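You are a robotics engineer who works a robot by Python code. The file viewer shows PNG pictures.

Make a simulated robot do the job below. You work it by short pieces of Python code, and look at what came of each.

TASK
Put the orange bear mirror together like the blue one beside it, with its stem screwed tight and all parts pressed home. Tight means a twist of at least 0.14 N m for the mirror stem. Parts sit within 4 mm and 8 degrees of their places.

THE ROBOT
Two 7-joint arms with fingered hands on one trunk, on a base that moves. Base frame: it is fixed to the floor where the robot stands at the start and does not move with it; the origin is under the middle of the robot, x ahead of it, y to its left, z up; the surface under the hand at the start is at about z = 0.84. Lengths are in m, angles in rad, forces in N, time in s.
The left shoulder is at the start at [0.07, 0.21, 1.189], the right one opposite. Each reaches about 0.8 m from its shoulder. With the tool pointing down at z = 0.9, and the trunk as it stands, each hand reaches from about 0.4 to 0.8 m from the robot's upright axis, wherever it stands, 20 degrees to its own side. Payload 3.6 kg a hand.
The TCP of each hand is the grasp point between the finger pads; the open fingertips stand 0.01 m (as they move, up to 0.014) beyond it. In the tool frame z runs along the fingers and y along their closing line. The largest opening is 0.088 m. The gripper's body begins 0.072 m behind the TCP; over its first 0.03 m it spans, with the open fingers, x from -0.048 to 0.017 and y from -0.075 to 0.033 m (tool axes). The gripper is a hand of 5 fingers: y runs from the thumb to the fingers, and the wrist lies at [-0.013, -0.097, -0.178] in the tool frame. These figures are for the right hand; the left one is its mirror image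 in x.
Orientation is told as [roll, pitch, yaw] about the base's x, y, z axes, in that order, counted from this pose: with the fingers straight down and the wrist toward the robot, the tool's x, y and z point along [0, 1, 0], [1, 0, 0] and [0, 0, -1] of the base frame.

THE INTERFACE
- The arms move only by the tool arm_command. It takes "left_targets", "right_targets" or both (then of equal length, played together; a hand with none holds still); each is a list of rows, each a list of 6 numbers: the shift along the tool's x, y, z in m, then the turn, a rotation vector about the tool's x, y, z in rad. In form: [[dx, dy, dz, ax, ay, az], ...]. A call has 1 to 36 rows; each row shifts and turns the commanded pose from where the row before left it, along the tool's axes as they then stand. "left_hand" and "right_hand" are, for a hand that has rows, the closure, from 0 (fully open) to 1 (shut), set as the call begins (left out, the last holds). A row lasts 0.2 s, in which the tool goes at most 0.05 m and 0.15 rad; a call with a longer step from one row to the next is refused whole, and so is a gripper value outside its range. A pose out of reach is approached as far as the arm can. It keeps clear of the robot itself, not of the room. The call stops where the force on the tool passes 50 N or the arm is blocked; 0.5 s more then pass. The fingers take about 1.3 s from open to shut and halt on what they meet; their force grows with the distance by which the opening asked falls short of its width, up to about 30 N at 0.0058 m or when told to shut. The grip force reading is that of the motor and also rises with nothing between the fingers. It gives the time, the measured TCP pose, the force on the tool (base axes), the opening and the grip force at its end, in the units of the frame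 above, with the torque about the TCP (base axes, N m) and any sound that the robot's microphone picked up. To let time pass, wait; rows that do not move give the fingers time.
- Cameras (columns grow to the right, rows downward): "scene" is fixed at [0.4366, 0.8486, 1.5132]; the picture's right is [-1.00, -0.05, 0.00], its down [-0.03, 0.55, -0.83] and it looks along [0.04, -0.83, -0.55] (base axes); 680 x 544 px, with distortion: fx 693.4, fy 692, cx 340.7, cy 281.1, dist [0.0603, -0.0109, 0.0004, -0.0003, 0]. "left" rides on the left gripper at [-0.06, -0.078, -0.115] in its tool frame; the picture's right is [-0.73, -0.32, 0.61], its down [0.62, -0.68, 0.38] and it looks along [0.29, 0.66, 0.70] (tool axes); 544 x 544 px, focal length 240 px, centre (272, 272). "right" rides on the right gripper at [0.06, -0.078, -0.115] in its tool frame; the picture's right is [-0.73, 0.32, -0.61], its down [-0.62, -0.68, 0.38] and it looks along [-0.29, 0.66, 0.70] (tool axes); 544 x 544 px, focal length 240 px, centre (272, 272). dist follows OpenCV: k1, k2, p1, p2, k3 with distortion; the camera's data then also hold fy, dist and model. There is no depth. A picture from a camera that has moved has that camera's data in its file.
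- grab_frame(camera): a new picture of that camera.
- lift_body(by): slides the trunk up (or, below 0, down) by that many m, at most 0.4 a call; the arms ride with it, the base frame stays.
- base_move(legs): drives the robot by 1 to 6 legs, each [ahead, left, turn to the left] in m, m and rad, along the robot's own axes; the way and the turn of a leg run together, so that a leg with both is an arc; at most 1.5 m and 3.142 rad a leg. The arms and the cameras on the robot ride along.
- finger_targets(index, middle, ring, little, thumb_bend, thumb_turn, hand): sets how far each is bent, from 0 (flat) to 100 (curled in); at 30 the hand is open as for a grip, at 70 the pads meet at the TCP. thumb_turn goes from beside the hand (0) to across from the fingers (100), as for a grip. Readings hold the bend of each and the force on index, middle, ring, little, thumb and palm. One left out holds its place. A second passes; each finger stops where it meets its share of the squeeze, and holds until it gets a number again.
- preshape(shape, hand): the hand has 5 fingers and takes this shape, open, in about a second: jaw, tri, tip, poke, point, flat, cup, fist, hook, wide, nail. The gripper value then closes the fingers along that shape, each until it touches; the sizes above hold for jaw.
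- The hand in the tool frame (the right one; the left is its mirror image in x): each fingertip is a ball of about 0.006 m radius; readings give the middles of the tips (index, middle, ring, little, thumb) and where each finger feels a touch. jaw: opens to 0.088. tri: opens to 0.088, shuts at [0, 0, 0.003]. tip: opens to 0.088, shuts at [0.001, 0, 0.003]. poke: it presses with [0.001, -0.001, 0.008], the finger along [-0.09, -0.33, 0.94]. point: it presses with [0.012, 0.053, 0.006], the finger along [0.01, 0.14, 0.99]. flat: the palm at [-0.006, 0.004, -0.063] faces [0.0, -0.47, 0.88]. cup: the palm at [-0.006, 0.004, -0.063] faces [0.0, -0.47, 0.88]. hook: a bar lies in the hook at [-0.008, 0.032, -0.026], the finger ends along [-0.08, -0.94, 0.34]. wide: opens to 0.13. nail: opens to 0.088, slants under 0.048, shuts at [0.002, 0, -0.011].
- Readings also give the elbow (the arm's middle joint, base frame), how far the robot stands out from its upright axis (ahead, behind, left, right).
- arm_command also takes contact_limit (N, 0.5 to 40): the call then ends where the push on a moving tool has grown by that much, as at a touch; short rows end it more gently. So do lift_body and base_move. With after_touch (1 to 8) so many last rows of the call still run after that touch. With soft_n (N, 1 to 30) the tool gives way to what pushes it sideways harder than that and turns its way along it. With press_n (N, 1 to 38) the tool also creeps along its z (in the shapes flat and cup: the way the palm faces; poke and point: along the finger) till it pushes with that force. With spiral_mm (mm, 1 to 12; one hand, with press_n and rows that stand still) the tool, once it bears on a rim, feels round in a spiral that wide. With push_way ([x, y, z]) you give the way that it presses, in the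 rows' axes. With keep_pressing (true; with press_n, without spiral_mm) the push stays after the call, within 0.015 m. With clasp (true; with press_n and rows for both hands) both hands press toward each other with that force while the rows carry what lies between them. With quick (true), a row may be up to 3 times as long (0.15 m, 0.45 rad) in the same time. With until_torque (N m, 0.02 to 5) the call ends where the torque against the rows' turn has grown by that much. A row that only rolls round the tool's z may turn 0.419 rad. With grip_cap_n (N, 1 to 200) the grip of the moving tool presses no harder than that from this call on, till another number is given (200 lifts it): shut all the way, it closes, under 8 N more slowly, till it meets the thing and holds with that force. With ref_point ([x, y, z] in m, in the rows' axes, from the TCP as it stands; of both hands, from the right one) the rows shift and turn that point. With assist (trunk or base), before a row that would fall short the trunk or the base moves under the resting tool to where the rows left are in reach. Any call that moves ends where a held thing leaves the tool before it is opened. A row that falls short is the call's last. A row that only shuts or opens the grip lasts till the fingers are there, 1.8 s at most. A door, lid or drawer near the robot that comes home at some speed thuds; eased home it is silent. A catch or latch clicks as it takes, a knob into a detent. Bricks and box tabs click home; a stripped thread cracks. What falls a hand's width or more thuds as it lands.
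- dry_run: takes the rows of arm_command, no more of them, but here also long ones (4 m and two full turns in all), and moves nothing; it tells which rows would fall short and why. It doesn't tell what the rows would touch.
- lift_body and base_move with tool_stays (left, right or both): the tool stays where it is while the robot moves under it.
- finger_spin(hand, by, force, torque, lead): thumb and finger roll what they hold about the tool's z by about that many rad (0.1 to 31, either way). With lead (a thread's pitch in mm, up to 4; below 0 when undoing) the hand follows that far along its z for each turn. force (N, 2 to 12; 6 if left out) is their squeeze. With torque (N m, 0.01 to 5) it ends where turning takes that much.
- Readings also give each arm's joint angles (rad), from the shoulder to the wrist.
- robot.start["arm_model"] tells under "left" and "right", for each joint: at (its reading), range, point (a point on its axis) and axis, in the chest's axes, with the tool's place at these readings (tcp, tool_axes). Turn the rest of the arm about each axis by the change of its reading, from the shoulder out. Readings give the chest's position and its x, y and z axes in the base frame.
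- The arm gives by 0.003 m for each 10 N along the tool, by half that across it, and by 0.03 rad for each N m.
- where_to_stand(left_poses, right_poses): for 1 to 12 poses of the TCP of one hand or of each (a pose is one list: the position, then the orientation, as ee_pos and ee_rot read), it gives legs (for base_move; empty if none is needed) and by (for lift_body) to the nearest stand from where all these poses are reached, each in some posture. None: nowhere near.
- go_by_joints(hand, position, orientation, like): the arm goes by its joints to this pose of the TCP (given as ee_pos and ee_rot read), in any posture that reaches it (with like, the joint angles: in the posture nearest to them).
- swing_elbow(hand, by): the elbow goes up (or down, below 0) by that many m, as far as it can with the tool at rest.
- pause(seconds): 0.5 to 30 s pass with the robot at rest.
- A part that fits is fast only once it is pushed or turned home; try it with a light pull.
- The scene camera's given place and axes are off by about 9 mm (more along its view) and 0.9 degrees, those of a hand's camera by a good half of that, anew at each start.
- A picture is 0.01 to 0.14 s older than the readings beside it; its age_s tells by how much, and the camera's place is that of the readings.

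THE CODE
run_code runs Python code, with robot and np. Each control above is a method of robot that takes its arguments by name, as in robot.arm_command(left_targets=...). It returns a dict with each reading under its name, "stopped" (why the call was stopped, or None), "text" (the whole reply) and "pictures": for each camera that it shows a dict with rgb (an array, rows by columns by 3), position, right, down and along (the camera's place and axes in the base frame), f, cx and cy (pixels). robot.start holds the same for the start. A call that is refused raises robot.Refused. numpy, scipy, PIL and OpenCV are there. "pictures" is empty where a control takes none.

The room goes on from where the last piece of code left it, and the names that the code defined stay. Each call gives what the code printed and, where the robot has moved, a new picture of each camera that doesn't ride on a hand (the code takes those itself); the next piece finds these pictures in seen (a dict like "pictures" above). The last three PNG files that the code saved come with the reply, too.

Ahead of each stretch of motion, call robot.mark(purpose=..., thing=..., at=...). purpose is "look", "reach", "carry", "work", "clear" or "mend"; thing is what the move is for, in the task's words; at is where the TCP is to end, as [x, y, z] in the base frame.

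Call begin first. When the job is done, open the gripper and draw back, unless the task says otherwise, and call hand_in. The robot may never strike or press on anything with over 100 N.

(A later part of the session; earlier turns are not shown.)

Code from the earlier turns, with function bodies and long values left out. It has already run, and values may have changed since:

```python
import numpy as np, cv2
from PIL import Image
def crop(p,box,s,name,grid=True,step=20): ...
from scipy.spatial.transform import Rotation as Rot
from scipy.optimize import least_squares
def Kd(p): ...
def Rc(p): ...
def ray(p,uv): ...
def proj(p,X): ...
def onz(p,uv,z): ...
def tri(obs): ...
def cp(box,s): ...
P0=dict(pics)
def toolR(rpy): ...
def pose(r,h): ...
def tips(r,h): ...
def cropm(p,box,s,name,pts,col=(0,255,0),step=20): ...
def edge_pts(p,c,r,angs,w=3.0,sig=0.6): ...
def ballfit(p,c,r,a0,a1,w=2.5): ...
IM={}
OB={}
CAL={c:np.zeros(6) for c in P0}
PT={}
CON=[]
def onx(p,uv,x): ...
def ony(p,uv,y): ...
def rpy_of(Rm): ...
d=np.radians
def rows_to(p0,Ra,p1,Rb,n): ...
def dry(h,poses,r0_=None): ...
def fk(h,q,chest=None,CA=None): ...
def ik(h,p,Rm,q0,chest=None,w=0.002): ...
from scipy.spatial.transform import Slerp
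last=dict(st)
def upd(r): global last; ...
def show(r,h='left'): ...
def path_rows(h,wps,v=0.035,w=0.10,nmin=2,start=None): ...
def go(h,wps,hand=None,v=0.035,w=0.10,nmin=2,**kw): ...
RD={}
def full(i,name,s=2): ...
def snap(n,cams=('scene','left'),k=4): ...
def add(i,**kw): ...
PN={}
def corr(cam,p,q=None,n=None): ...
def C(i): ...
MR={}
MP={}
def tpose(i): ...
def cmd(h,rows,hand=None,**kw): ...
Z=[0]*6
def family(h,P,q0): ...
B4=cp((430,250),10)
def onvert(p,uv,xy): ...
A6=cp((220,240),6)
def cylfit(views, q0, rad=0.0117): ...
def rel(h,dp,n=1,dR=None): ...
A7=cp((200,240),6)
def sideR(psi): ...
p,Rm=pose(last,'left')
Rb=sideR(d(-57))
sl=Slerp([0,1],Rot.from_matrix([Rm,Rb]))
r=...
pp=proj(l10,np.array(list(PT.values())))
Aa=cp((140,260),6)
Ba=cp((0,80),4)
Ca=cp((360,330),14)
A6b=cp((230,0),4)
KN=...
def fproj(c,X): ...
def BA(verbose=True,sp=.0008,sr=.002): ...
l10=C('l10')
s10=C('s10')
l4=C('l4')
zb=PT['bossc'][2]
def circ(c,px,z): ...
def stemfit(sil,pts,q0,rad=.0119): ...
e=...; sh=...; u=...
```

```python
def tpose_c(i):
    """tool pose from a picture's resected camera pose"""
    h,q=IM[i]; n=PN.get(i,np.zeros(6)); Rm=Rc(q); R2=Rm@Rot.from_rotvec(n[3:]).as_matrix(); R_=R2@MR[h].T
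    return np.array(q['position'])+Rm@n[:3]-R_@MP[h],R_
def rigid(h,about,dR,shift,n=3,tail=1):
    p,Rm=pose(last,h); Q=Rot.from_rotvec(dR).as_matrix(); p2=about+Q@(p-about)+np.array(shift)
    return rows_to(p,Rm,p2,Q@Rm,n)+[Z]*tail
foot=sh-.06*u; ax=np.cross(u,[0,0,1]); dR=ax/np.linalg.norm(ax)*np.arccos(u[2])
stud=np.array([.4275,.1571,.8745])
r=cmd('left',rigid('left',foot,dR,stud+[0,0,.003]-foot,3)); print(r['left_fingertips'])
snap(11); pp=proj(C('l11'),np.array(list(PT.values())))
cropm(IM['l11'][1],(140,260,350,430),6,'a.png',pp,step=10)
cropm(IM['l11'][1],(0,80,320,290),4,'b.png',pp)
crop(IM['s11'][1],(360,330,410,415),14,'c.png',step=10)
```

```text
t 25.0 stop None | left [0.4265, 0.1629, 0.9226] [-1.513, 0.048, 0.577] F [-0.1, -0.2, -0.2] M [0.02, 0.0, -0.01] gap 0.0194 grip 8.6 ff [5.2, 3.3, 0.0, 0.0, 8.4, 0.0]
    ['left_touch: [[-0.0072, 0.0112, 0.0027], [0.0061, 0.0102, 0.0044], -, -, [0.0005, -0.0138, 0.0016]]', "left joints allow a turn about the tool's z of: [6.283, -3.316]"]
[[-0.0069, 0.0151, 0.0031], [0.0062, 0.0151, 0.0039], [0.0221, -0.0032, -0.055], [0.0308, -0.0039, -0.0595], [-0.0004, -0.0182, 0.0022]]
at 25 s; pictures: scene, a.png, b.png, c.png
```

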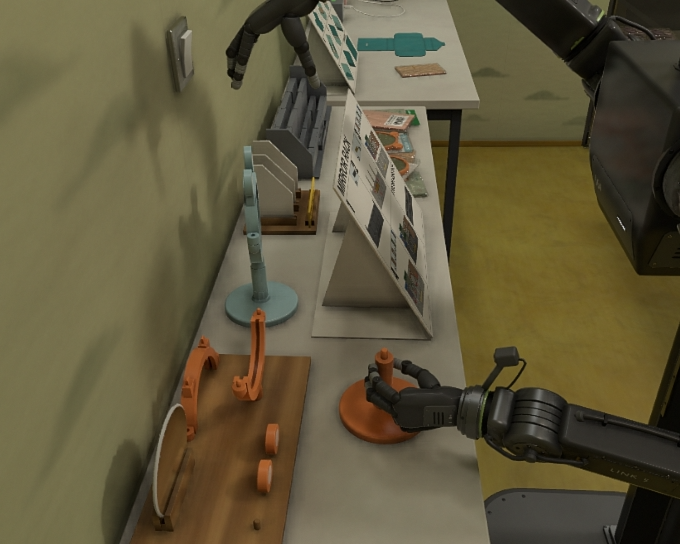

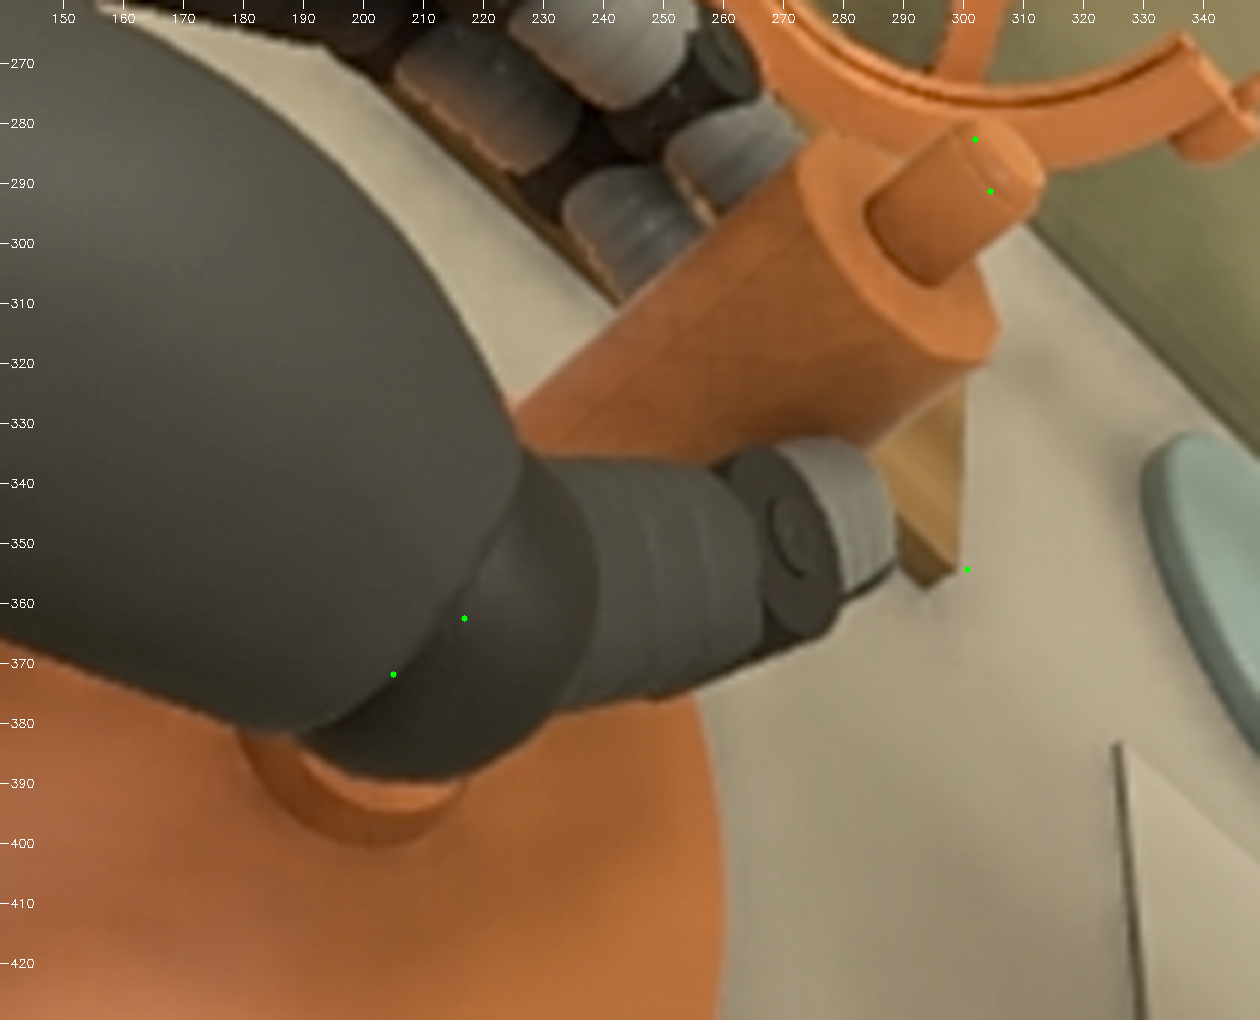

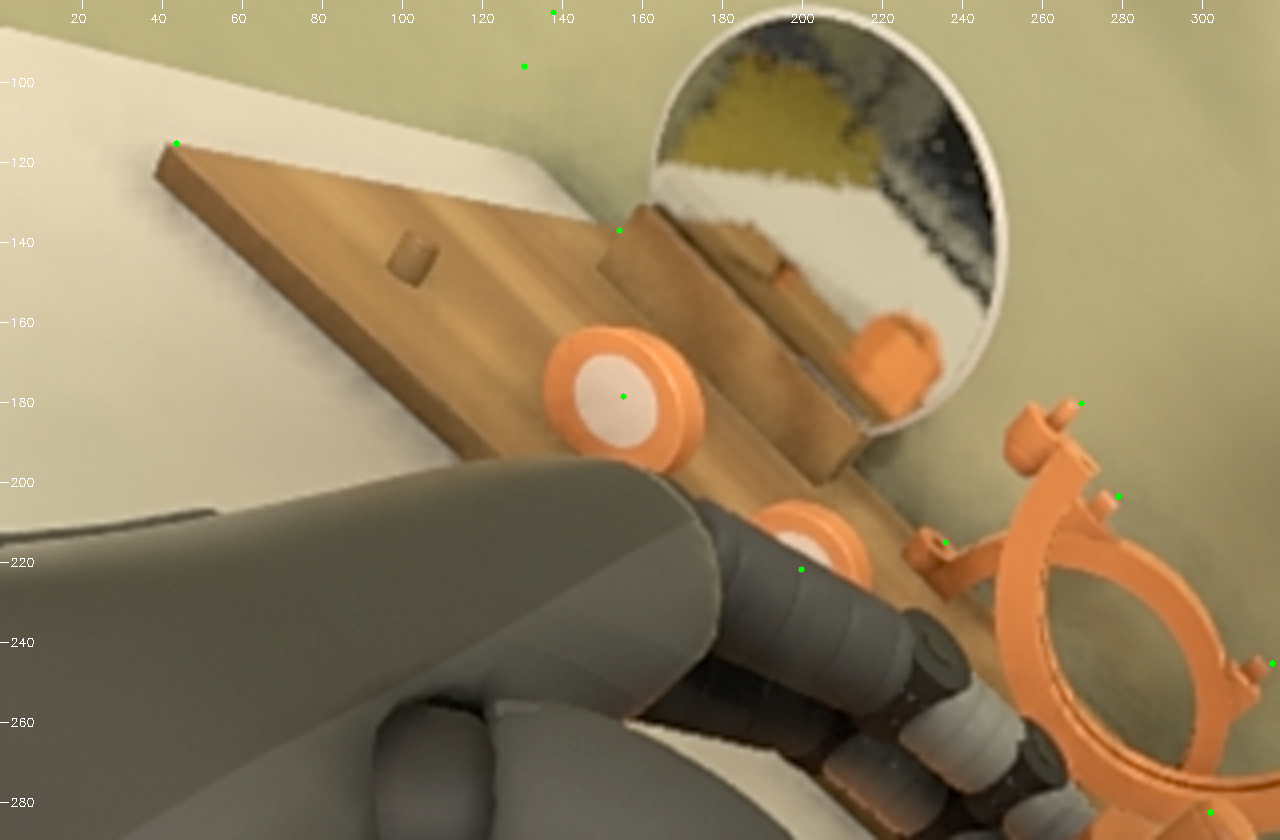

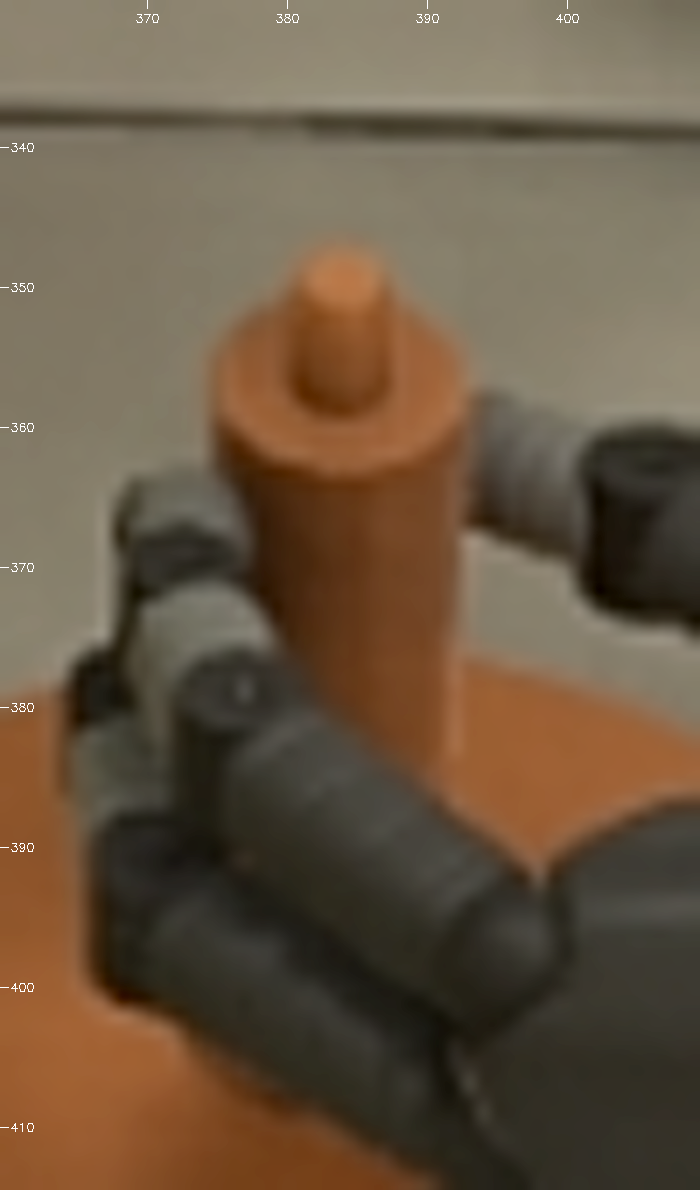

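```python
add('l11',lowpegL=Ba(1071,402),earpegL=Ba(1110,495),earpegR=Ba(1265,660),upholeL=Ba(934,541),ear2f=Ba(616,400),boardFL=Ba(169,144),boardFR=Aa(957,572))
BA(False); print(PN['l11'],CAL['left'],PT['studtop'])
l11=C('l11'); s11=C('s11'); zb=PT['bossc'][2]
sh,u,e=stemfit([(l11,[Aa(*x) for x in[(797,160),(622,310),(517,408),(980,368),(875,442)]],1.5),(s11,[Ca(*x) for x in[(212,390),(215,450),(470,410),(460,570),(455,750)]],1)],
  [(l11,0,Aa(900,247)),(l11,.014,Aa(1010,150)),(s11,0,Ca(341,385)),(s11,.014,Ca(342,277))],[.43,.157,.94,0,0])
print(sh,u,np.round(e,1),'foot',sh-.06*u)
th=np.linspace(0,2*np.pi,40); cir=lambda c,r_,:np.array(c)+r_*np.stack([np.cos(th),np.sin(th),0*th],1)
cropm(IM['l11'][1],(140,260,350,430),6,'a.png',fproj(l11,np.vstack([cir(PT['bossc'],.014),cir(sh,.012),cir(sh-.06*u,.012),cir(sh+.014*u,.004)])),step=10)
cropm(IM['s11'][1],(360,330,410,415),14,'c.png',fproj(s11,np.vstack([cir(PT['bossc'],.014),cir(sh,.012),cir(sh-.06*u,.012),cir(sh+.014*u,.004)])),step=10)
```

```text
[ 0.0014  0.0002 -0.0007 -0.0001  0.0016  0.0011] [ 0.006   0.003   0.019  -0.0038 -0.0042 -0.0127] [0.4276 0.158  0.8745]
[0.4281 0.1597 0.939 ] [-0.0094  0.0485  0.9988] [-0.6  0.3  0.   0.5 -0.2  0.1 -0.3  0.1 -0.2  0.1 -0.5  0.3  0.8 -0.   0.   0.2  0.2 -0. ] foot [0.4287 0.1568 0.8791]
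at 25 s; pictures: a.png, c.png
```

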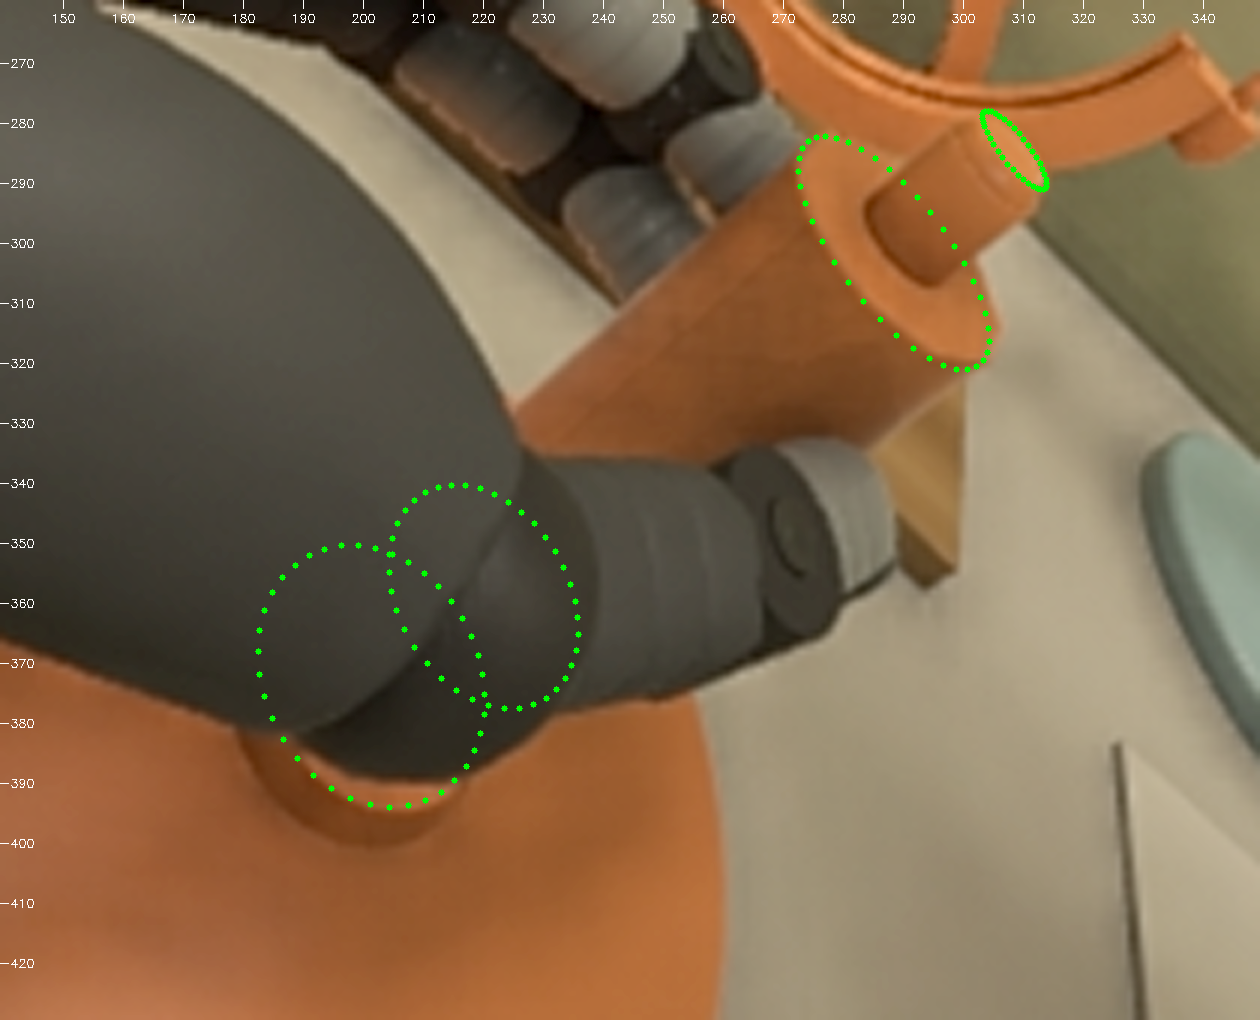

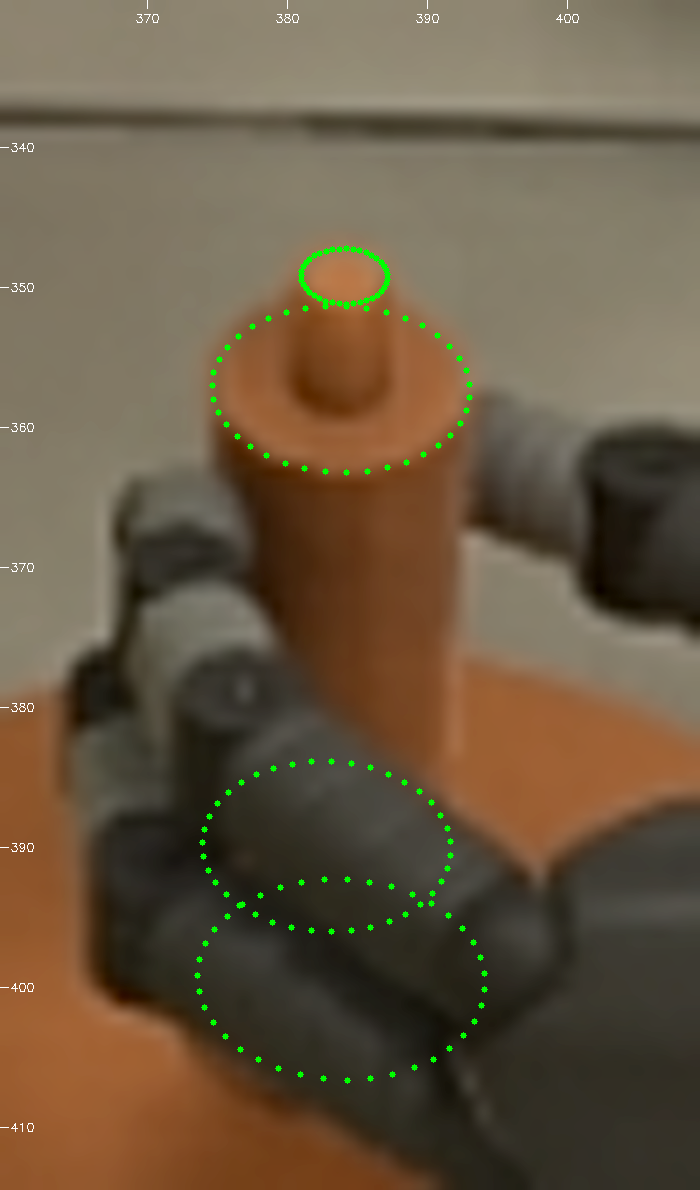

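```python
foot=sh-.06*u; ax=np.cross(u,[0,0,1]); dR=ax/np.linalg.norm(ax)*np.arccos(u[2])*.75
p,Rm=pose(last,'left'); R2=Rot.from_rotvec(dR).as_matrix()@Rm
rows=rigid('left',foot,dR,[-.001,.0007,-.0015],1,1)+[[*(R2.T@[0,0,-.0015]),0,0,0]]*10
r=cmd('left',rows,contact_limit=2.5); print(r['left_fingertips'])
snap(12); pp=proj(C('l12'),np.array(list(PT.values())))
cropm(IM['l12'][1],(140,260,350,430),6,'a.png',pp,step=10)
crop(IM['s12'][1],(360,330,410,415),14,'c.png',step=10)
print(tpose('l11')[0],tpose('l12')[0])
```

```text
t 27.1 stop stopped in row 8 (left hand): the force on the tool changed by as much as was asked; the commanded pose now lies on the row's line, as far along as the tool got | left [0.4263, 0.1622, 0.9152] [-1.474, 0.038, 0.58] F [0.2, 0.3, 1.7] M [0.02, -0.01, 0.0] gap 0.0197 grip 8.6 ff [4.9, 3.4, 0.1, 0.1, 8.1, 0.0]
    ['left_touch: [[-0.007, 0.0113, 0.0034], [0.0081, 0.0115, 0.0035], -, -, [-0.0007, -0.0143, 0.0021]]', "left joints allow a turn about the tool's z of: [6.283, -3.316]", "stopped in row 8 (left hand): the force on the tool changed by as much as was asked; the commanded pose now lies on the row's line, as far along as the tool got"]
[[-0.0067, 0.0141, 0.0035], [0.0062, 0.0151, 0.0039], [0.0221, -0.0032, -0.055], [0.0308, -0.0039, -0.0595], [-0.0004, -0.0182, 0.0022]]
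[0.4277 0.1626 0.9207] [0.4255 0.1622 0.9156]
at 27 s; pictures: scene, a.png, c.png
```

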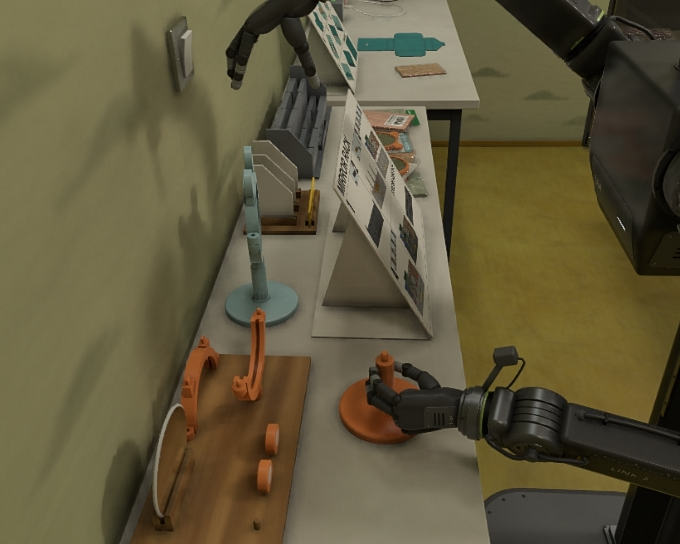

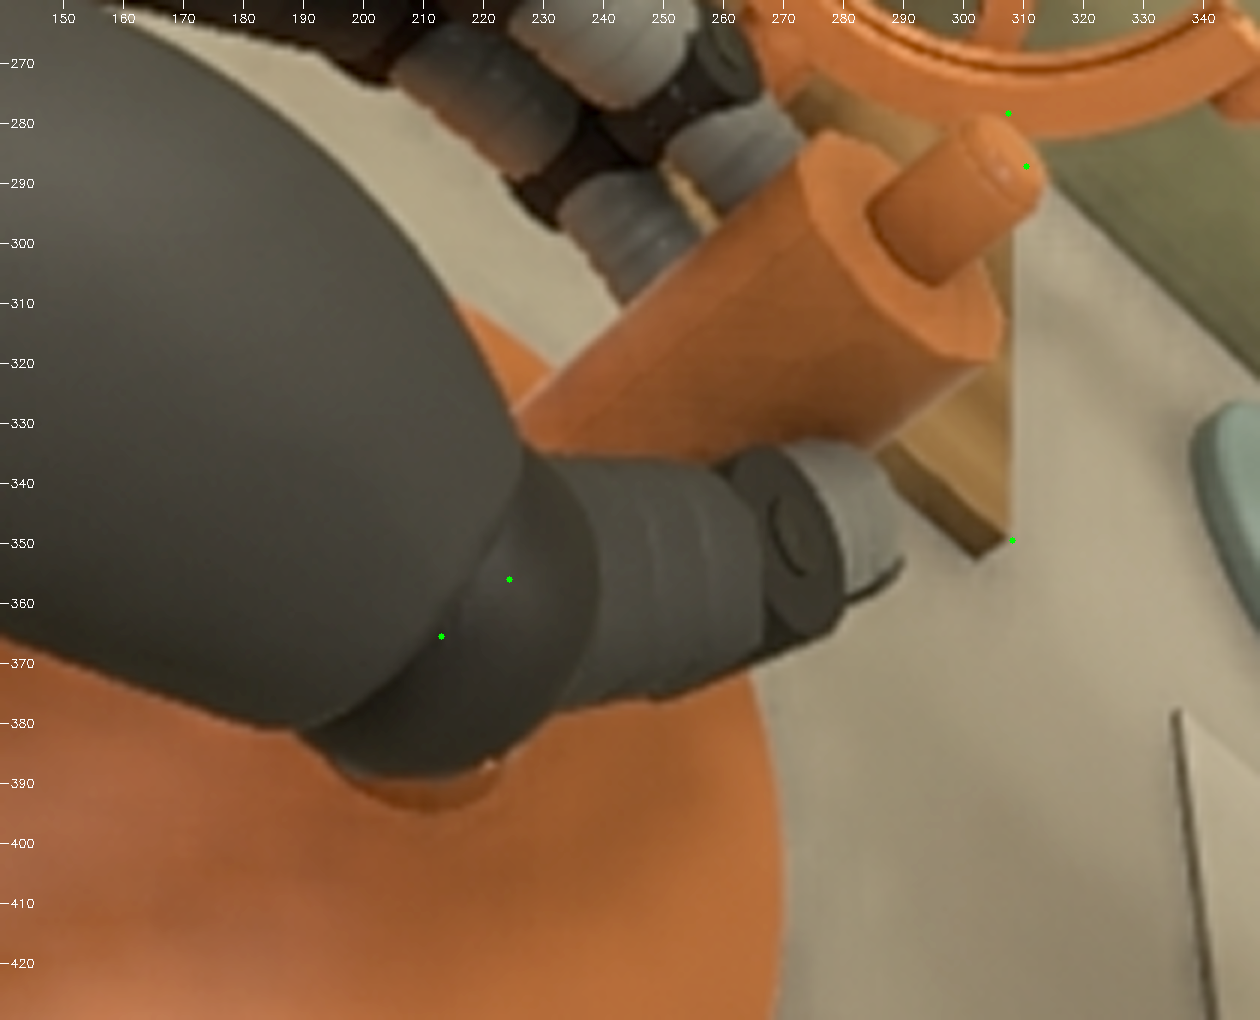

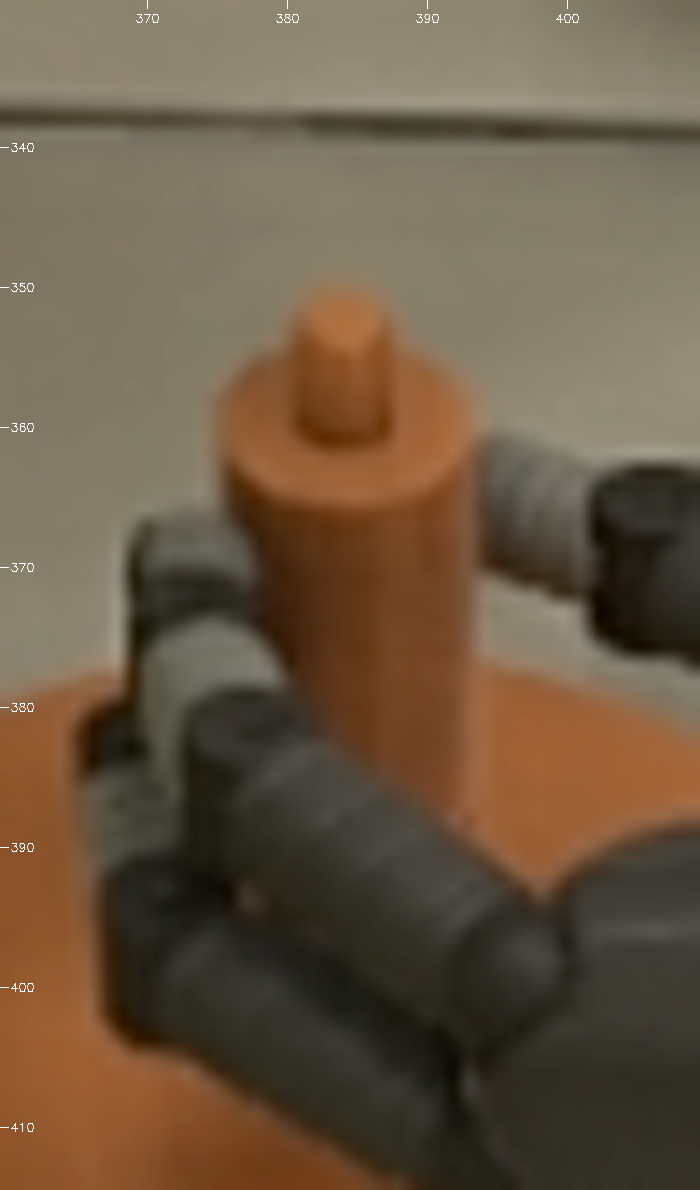

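```python
pp=proj(C('l12'),np.array(list(PT.values())))
cropm(IM['l12'][1],(20,70,370,290),4,'b.png',pp)
```

```text
at 27 s; pictures: b.png
```

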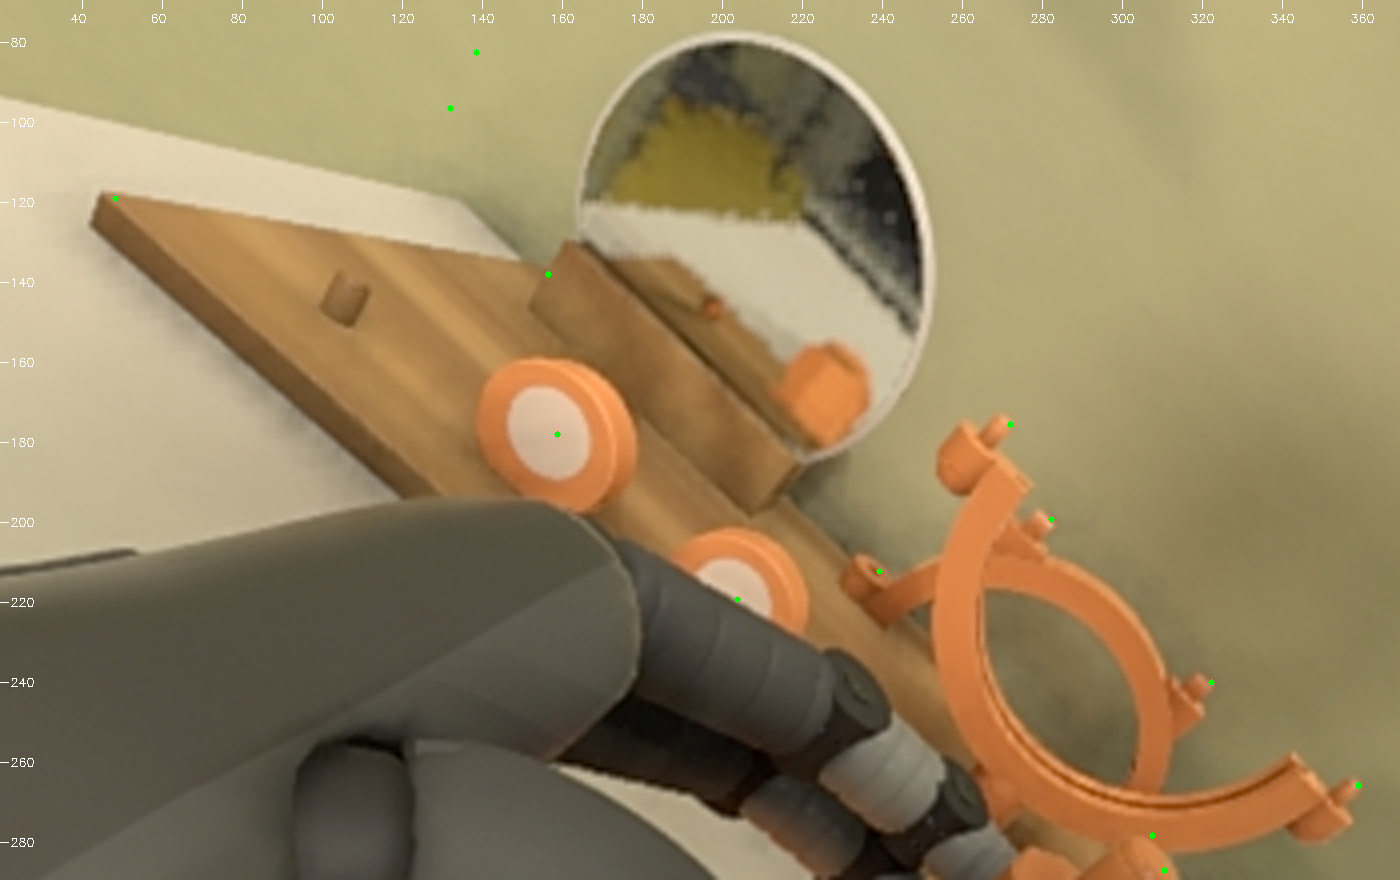

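```python
def resect(i,ob,sp=.001,sr=.0025):
    c,p=IM[i]
    def res(n):
        cc=corr(c,p,n=n); return np.r_[n[:3]/sp,n[3:]/sr,np.ravel([fproj(cc,PT[k])-uv for k,uv in ob.items()])/.4]
    f=least_squares(res,np.zeros(6),x_scale=.001,loss='soft_l1',f_scale=1.5); PN[i]=f.x; print('resect',i,f.x,np.round(f.fun[6:]*.4,1))
Bb=cp((20,70),4)
resect('l12',dict(lowpegL=Bb(1005,419),lowpegR=Bb(1354,783),earpegL=Bb(1046,516),earpegR=Bb(1205,680),upholeL=Bb(872,567),ear2f=Bb(549,433),boardFL=Bb(104,191),boardFR=Aa(1008,538)))
l12=C('l12'); s12=C('s12')
sh,u,e=stemfit([(l12,[Aa(*x) for x in[(801,157),(624,307),(515,410),(982,367),(875,443)]],1.5),(s12,[Ca(*x) for x in[(216,425),(222,490),(478,440),(476,600),(472,810)]],1)],
  [(l12,0,Aa(903,245)),(l12,.014,Aa(1012,148)),(s12,0,Ca(346,422)),(s12,.014,Ca(344,315))],[.43,.157,.94,0,0])
print(sh,u,np.round(e,1),'foot',sh-.06*u)
```

```text
resect l12 [ 0.0007  0.0005  0.0006 -0.0012  0.003   0.0008] [ 0.   0.3 -0.  -0.   0.1  0.1  0.4 -0.   0.5  0.5  0.1 -0.7 -0.2  0.2 -0.4 -0.3]
[0.4275 0.1583 0.9327] [0.0175 0.0091 0.9998] [-0.6  0.5  0.   0.5 -0.1  0.3 -0.1  0.3  0.2 -0.1 -0.6  0.4  1.  -0.   0.1  0.6  0.2  0. ] foot [0.4264 0.1578 0.8728]
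at 27 s; pictures: none, as the robot has not moved
```

```python
pc,Rt=tpose_c('l12'); axp=np.array([.4274,.1581,pc[2]]); ref=Rt.T@(axp-pc); dn=Rt.T@[0,0,-1.]; print(pc,ref,dn)
rows=[[0,0,0,*(dn*a)] for a in [.05]+[.11]*10+[.05]]+[Z,Z]
print(robot.dry_run(left_targets=[[float(x) for x in r_] for r_ in rows])['text'])
robot.mark(purpose='work',thing='mirror stem',at=[0.4275,0.158,0.915])
r=cmd('left',rows,press_n=3.5,push_way=[float(x) for x in dn],ref_point=[float(x) for x in ref]); print(r['left_fingertips'],r['left_joint angles'],r['left_elbow'])
snap(13); full('l13','a.png'); crop(IM['s13'][1],(330,320,450,450),9,'b.png',step=10)
```

```text
[0.4259 0.1608 0.9157] [-0.0003 -0.0002  0.0031] [0.9947 0.0362 0.0961]
every row is in reach
left fingertips at the last pose, as now bent (base frame): [[0.436, 0.151, 0.921], [0.436, 0.151, 0.907], [0.455, 0.211, 0.898], [0.458, 0.215, 0.89], [0.41, 0.171, 0.915]]
t 30.2 stop None | left [0.4303, 0.16, 0.9068] [-1.474, 0.038, -0.622] F [2.9, -3.5, 2.8] M [-0.05, -0.02, 0.05] gap 0.0185 grip 9.3 ff [5.7, 5.2, 0.1, 0.0, 7.7, 0.0]
    ['left_mean force: [1.18, -3.06, 3.33]', 'left_touch: [[-0.0073, 0.0115, 0.003], [0.0068, 0.0122, 0.0043], -, -, [0.0003, -0.0136, 0.0028]]', 'right_mean force: [-0.02, -0.21, -0.16]', "left joints allow a turn about the tool's z of: [0.524, -0.349]"]
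[[-0.0073, 0.0153, 0.0028], [0.0062, 0.0151, 0.0039], [0.0221, -0.0032, -0.055], [0.0308, -0.0039, -0.0595], [-0.0005, -0.0185, 0.0039]] [0.906, 0.995, -1.501, 1.41, -0.12, 1.082, 2.557] [0.2232, 0.4515, 1.0737]
at 30 s; pictures: scene, a.png, b.png
```

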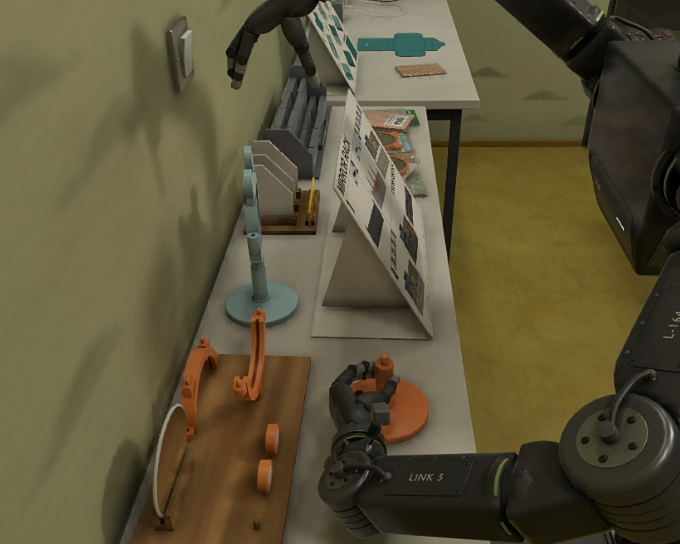

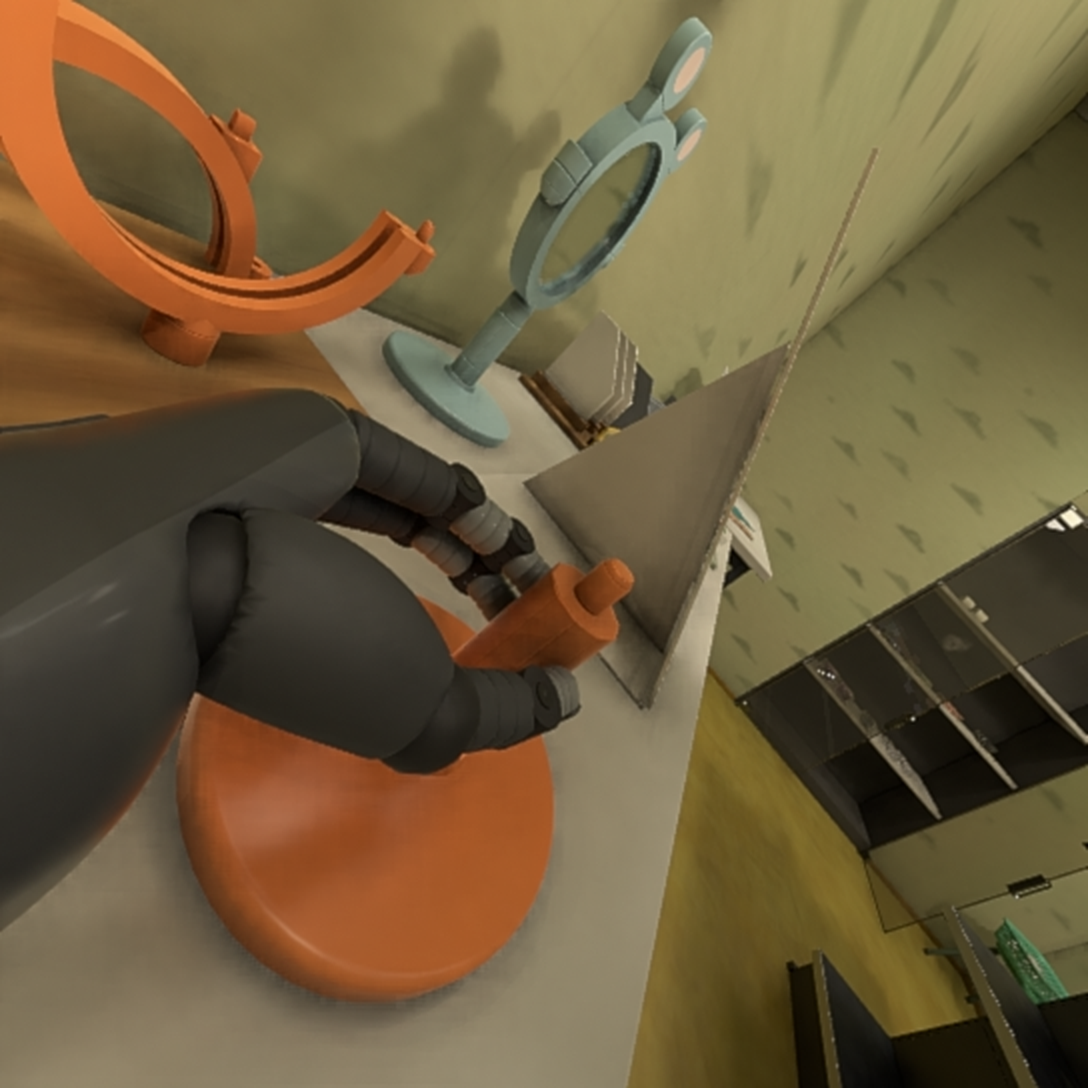

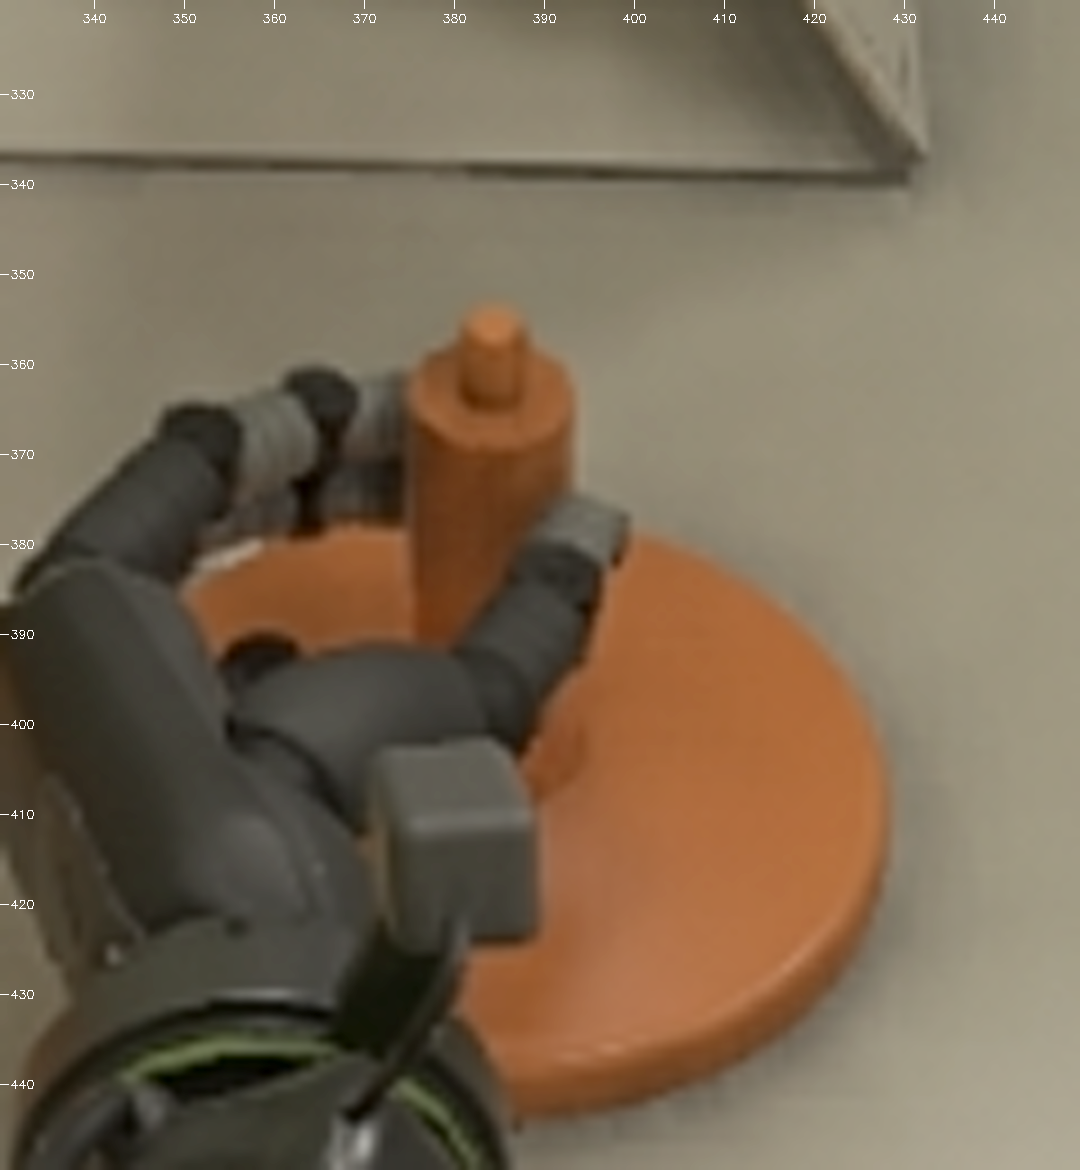

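```python
a=crop(IM['s4'][1],(330,345,440,450),6,'a.png',step=10);b=crop(IM['s13'][1],(330,345,440,450),6,'a.png',step=10)
def omask(rgb):
    f=rgb.astype(float); return (f[...,0]-f[...,2])/(f.sum(-1)+1e-6)
m4=omask(IM['s4'][1]['rgb']);m13=omask(IM['s13'][1]['rgb'])
def cross(m,x,y0,y1,t=.25):
    col=m[y0:y1,x]; i=np.where(np.diff((col>t).astype(int))!=0)[0]; return [round(y0+j+(t-col[j])/(col[j+1]-col[j]),2) for j in i]
for x in(365,370,400,410,420): print(x,cross(m4,x,370,400),cross(m13,x,370,400),'|',cross(m4,x,420,450),cross(m13,x,420,450))
print(cross(m4.T,408,420,435),cross(m13.T,408,420,435))
Image.fromarray(np.hstack([a,b])).save('a.png')
print(tpose('l13'))
```

```text
365 [np.float64(378.13)] [np.float64(370.85), np.float64(374.09), np.float64(376.02), np.float64(392.41)] | [np.float64(440.7)] [np.float64(431.66), np.float64(432.44)]
370 [np.float64(376.64)] [np.float64(375.89), np.float64(391.42)] | [np.float64(442.39)] [np.float64(428.61), np.float64(430.0), np.float64(432.19), np.float64(435.43), np.float64(441.64), np.float64(443.4)]
400 [np.float64(378.48)] [np.float64(379.46)] | [np.float64(441.75)] [np.float64(442.25)]
410 [np.float64(382.68)] [np.float64(383.01)] | [np.float64(438.21)] [np.float64(438.23)]
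420 [np.float64(390.29)] [np.float64(390.49)] | [np.float64(430.72)] [np.float64(430.88)]
[np.float64(428.27)] [np.float64(428.2)]
(array([0.4313, 0.1587, 0.9078]), array([[ 0.0254,  0.8128, -0.5819],
       [ 0.0974, -0.5814, -0.8078],
       [-0.9949, -0.0362, -0.0939]]))
at 30 s; pictures: a.png
```

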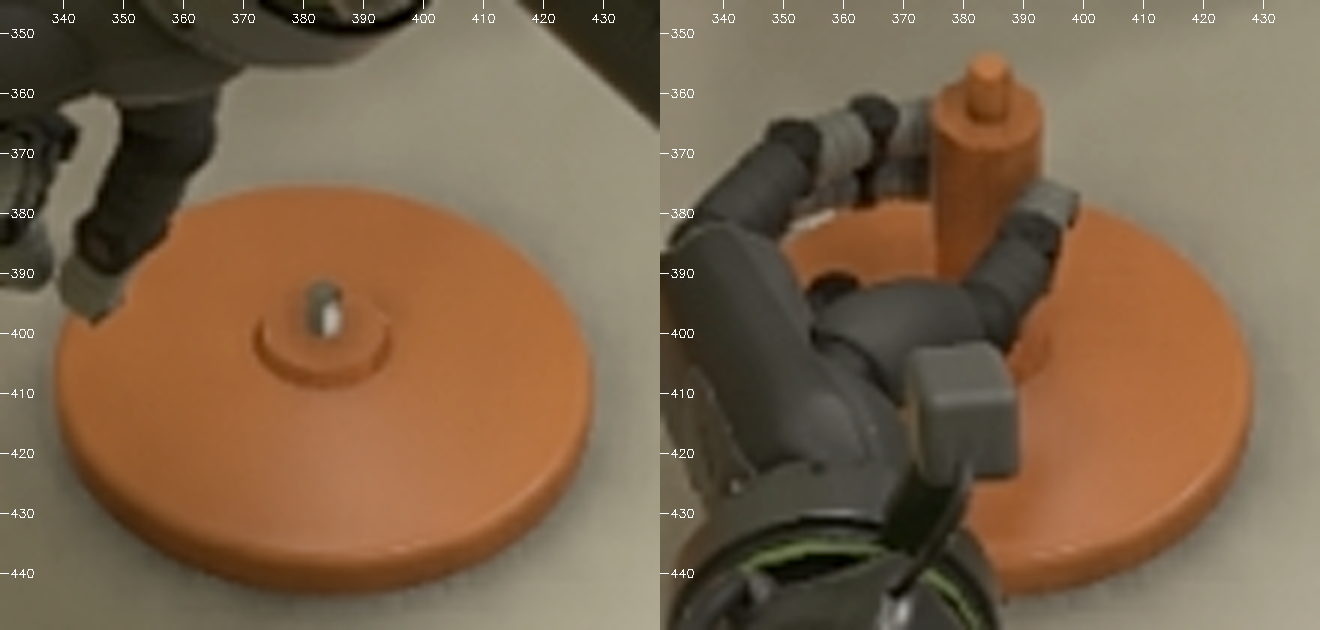

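```python
q0=np.array(last['left_joint angles']); ch=last['chest position']
print(fk('left',q0,ch)[0],ch)
Rtop=toolR([0,0,d(-10)]); ptop=np.array([.4275,.158,.975])
q1,e=ik('left',ptop,Rtop,np.array([.7,1.05,-.8,2.3,.8,-1.3,.6]),ch); print(q1,e,fk('left',q1,ch)[2][3])
for s in np.linspace(0,1,11):
    a,b,pts=fk('left',q0+(q1-q0)*s,ch); print(round(s,1),a,np.round(np.degrees(rpy_of(b))),np.round(pts[3],2))
p,Rm=pose(last,'left')
Rmid=Rot.from_rotvec([0,0,1.15]).as_matrix()@Rm
for nm,wps in dict(direct=[(p+[0,0,.05],Rm),(ptop,Rtop)],back=[(p+[0,0,.055],Rmid),(ptop,Rtop)]).items():
    rows=path_rows('left',wps,v=.03,w=.125)
    rows2=rows+[[0,0,.05,0,0,0],[0,0,0,0,0,-.5],[0,0,0,0,0,1.5]]
    print(nm,len(rows),robot.dry_run(left_targets=rows2)['text'])
```

```text
[0.429  0.1591 0.9092] [0.0036, 0.0007, 1.1897]
[ 1.1505  1.051  -1.2647  2.418   0.7978 -1.4137  1.1645] 0.00011658376262952864 [0.236  0.4617 1.1259]
0.0 [0.429  0.1591 0.9092] [-84.   2. -36.] [0.22 0.45 1.07]
0.1 [0.4669 0.1334 0.9278] [-79.  -5. -26.] [0.23 0.45 1.08]
0.2 [0.4998 0.1152 0.9465] [-74. -10. -17.] [0.23 0.45 1.08]
0.3 [0.5254 0.1036 0.9625] [-69. -14. -10.] [0.23 0.45 1.09]
0.4 [0.542  0.0975 0.9741] [-63. -16.  -4.] [0.23 0.46 1.09]
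0.5 [0.5482 0.0958 0.9805] [-55. -16.  -1.] [0.23 0.46 1.1 ]
0.6 [0.5434 0.0982 0.9821] [-46. -16.   1.] [0.23 0.46 1.1 ]
0.7 [0.5276 0.1047 0.9802] [-36. -14.  -0.] [0.23 0.46 1.11]
0.8 [0.5017 0.1162 0.9767] [-24. -11.  -2.] [0.23 0.46 1.12]
0.9 [0.4675 0.1337 0.9741] [-12.  -6.  -6.] [0.24 0.46 1.12]
1.0 [0.4275 0.158  0.975 ] [ -0.  -0. -10.] [0.24 0.46 1.13]
direct 16 left hand would fall short: row 9, 10, 11, 12, 13, 14, 15, 16, 17, 18, 19 (row 9: joint 3, 7 at its end (1 is at the shoulder); short by 0.002 m and 0.052 rad; another posture of the arm reaches the last pose; with assist the robot looks for a place from which the rows are in reach)
left fingertips at the last pose, as now bent (base frame): [[0.426, 0.143, 0.922], [0.439, 0.148, 0.921], [0.446, 0.172, 0.98], [0.454, 0.175, 0.984], [0.42, 0.176, 0.922]]
back 25 every row is in reach
left fingertips at the last pose, as now bent (base frame): [[0.427, 0.143, 0.922], [0.439, 0.148, 0.921], [0.446, 0.172, 0.98], [0.454, 0.175, 0.984], [0.42, 0.176, 0.922]]
at 30 s; pictures: scene
```

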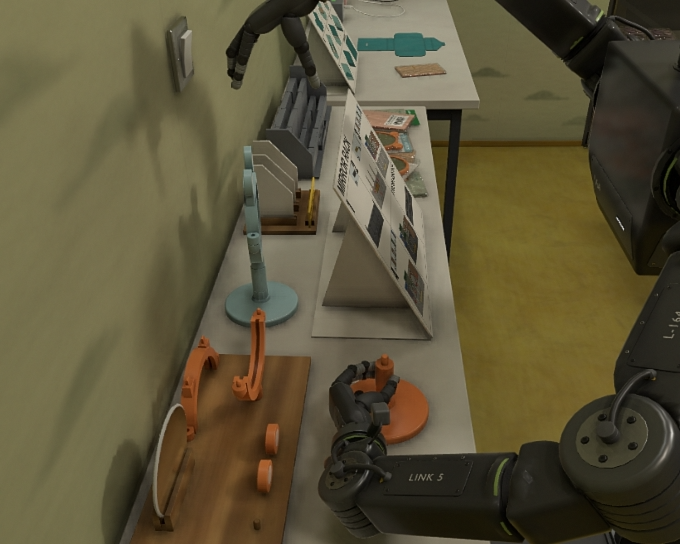

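```python
robot.mark(purpose='reach',thing='mirror stem',at=[0.4275,0.158,0.918])
Rtop=toolR([0,0,d(-15)]); ptop=np.array([.4275,.158,.972])
rows=[Z,Z]+path_rows('left',[(p+[0,0,.055],Rmid),(ptop,Rtop)],v=.03,w=.125)
r=cmd('left',rows,hand=0.35); print(r['left_joint angles'],r['left_elbow'])
snap(14); pp=proj(C('l14'),np.array(list(PT.values())))
cropm(IM['l14'][1],(240,280,440,480),6,'a.png',pp,step=10); crop(IM['s14'][1],(330,320,450,450),9,'b.png',step=10)
cropm(IM['l14'][1],(120,90,420,330),4,'c.png',pp)
```

```text
t 37.7 stop None | left [0.4258, 0.158, 0.9722] [-0.002, -0.005, -0.255] F [-0.6, 0.2, -0.3] M [-0.03, 0.01, -0.03] gap 0.0601 grip 0.1 ff [0.0, 0.0, 0.0, 0.1, 0.1, 0.1]
    ["left joints allow a turn about the tool's z of: [2.967, 0.0]"]
[0.96, 1.04, -1.066, 2.423, 0.791, -1.415, 1.018] [0.2209, 0.4616, 1.1]
at 38 s; pictures: scene, a.png, b.png, c.png
```

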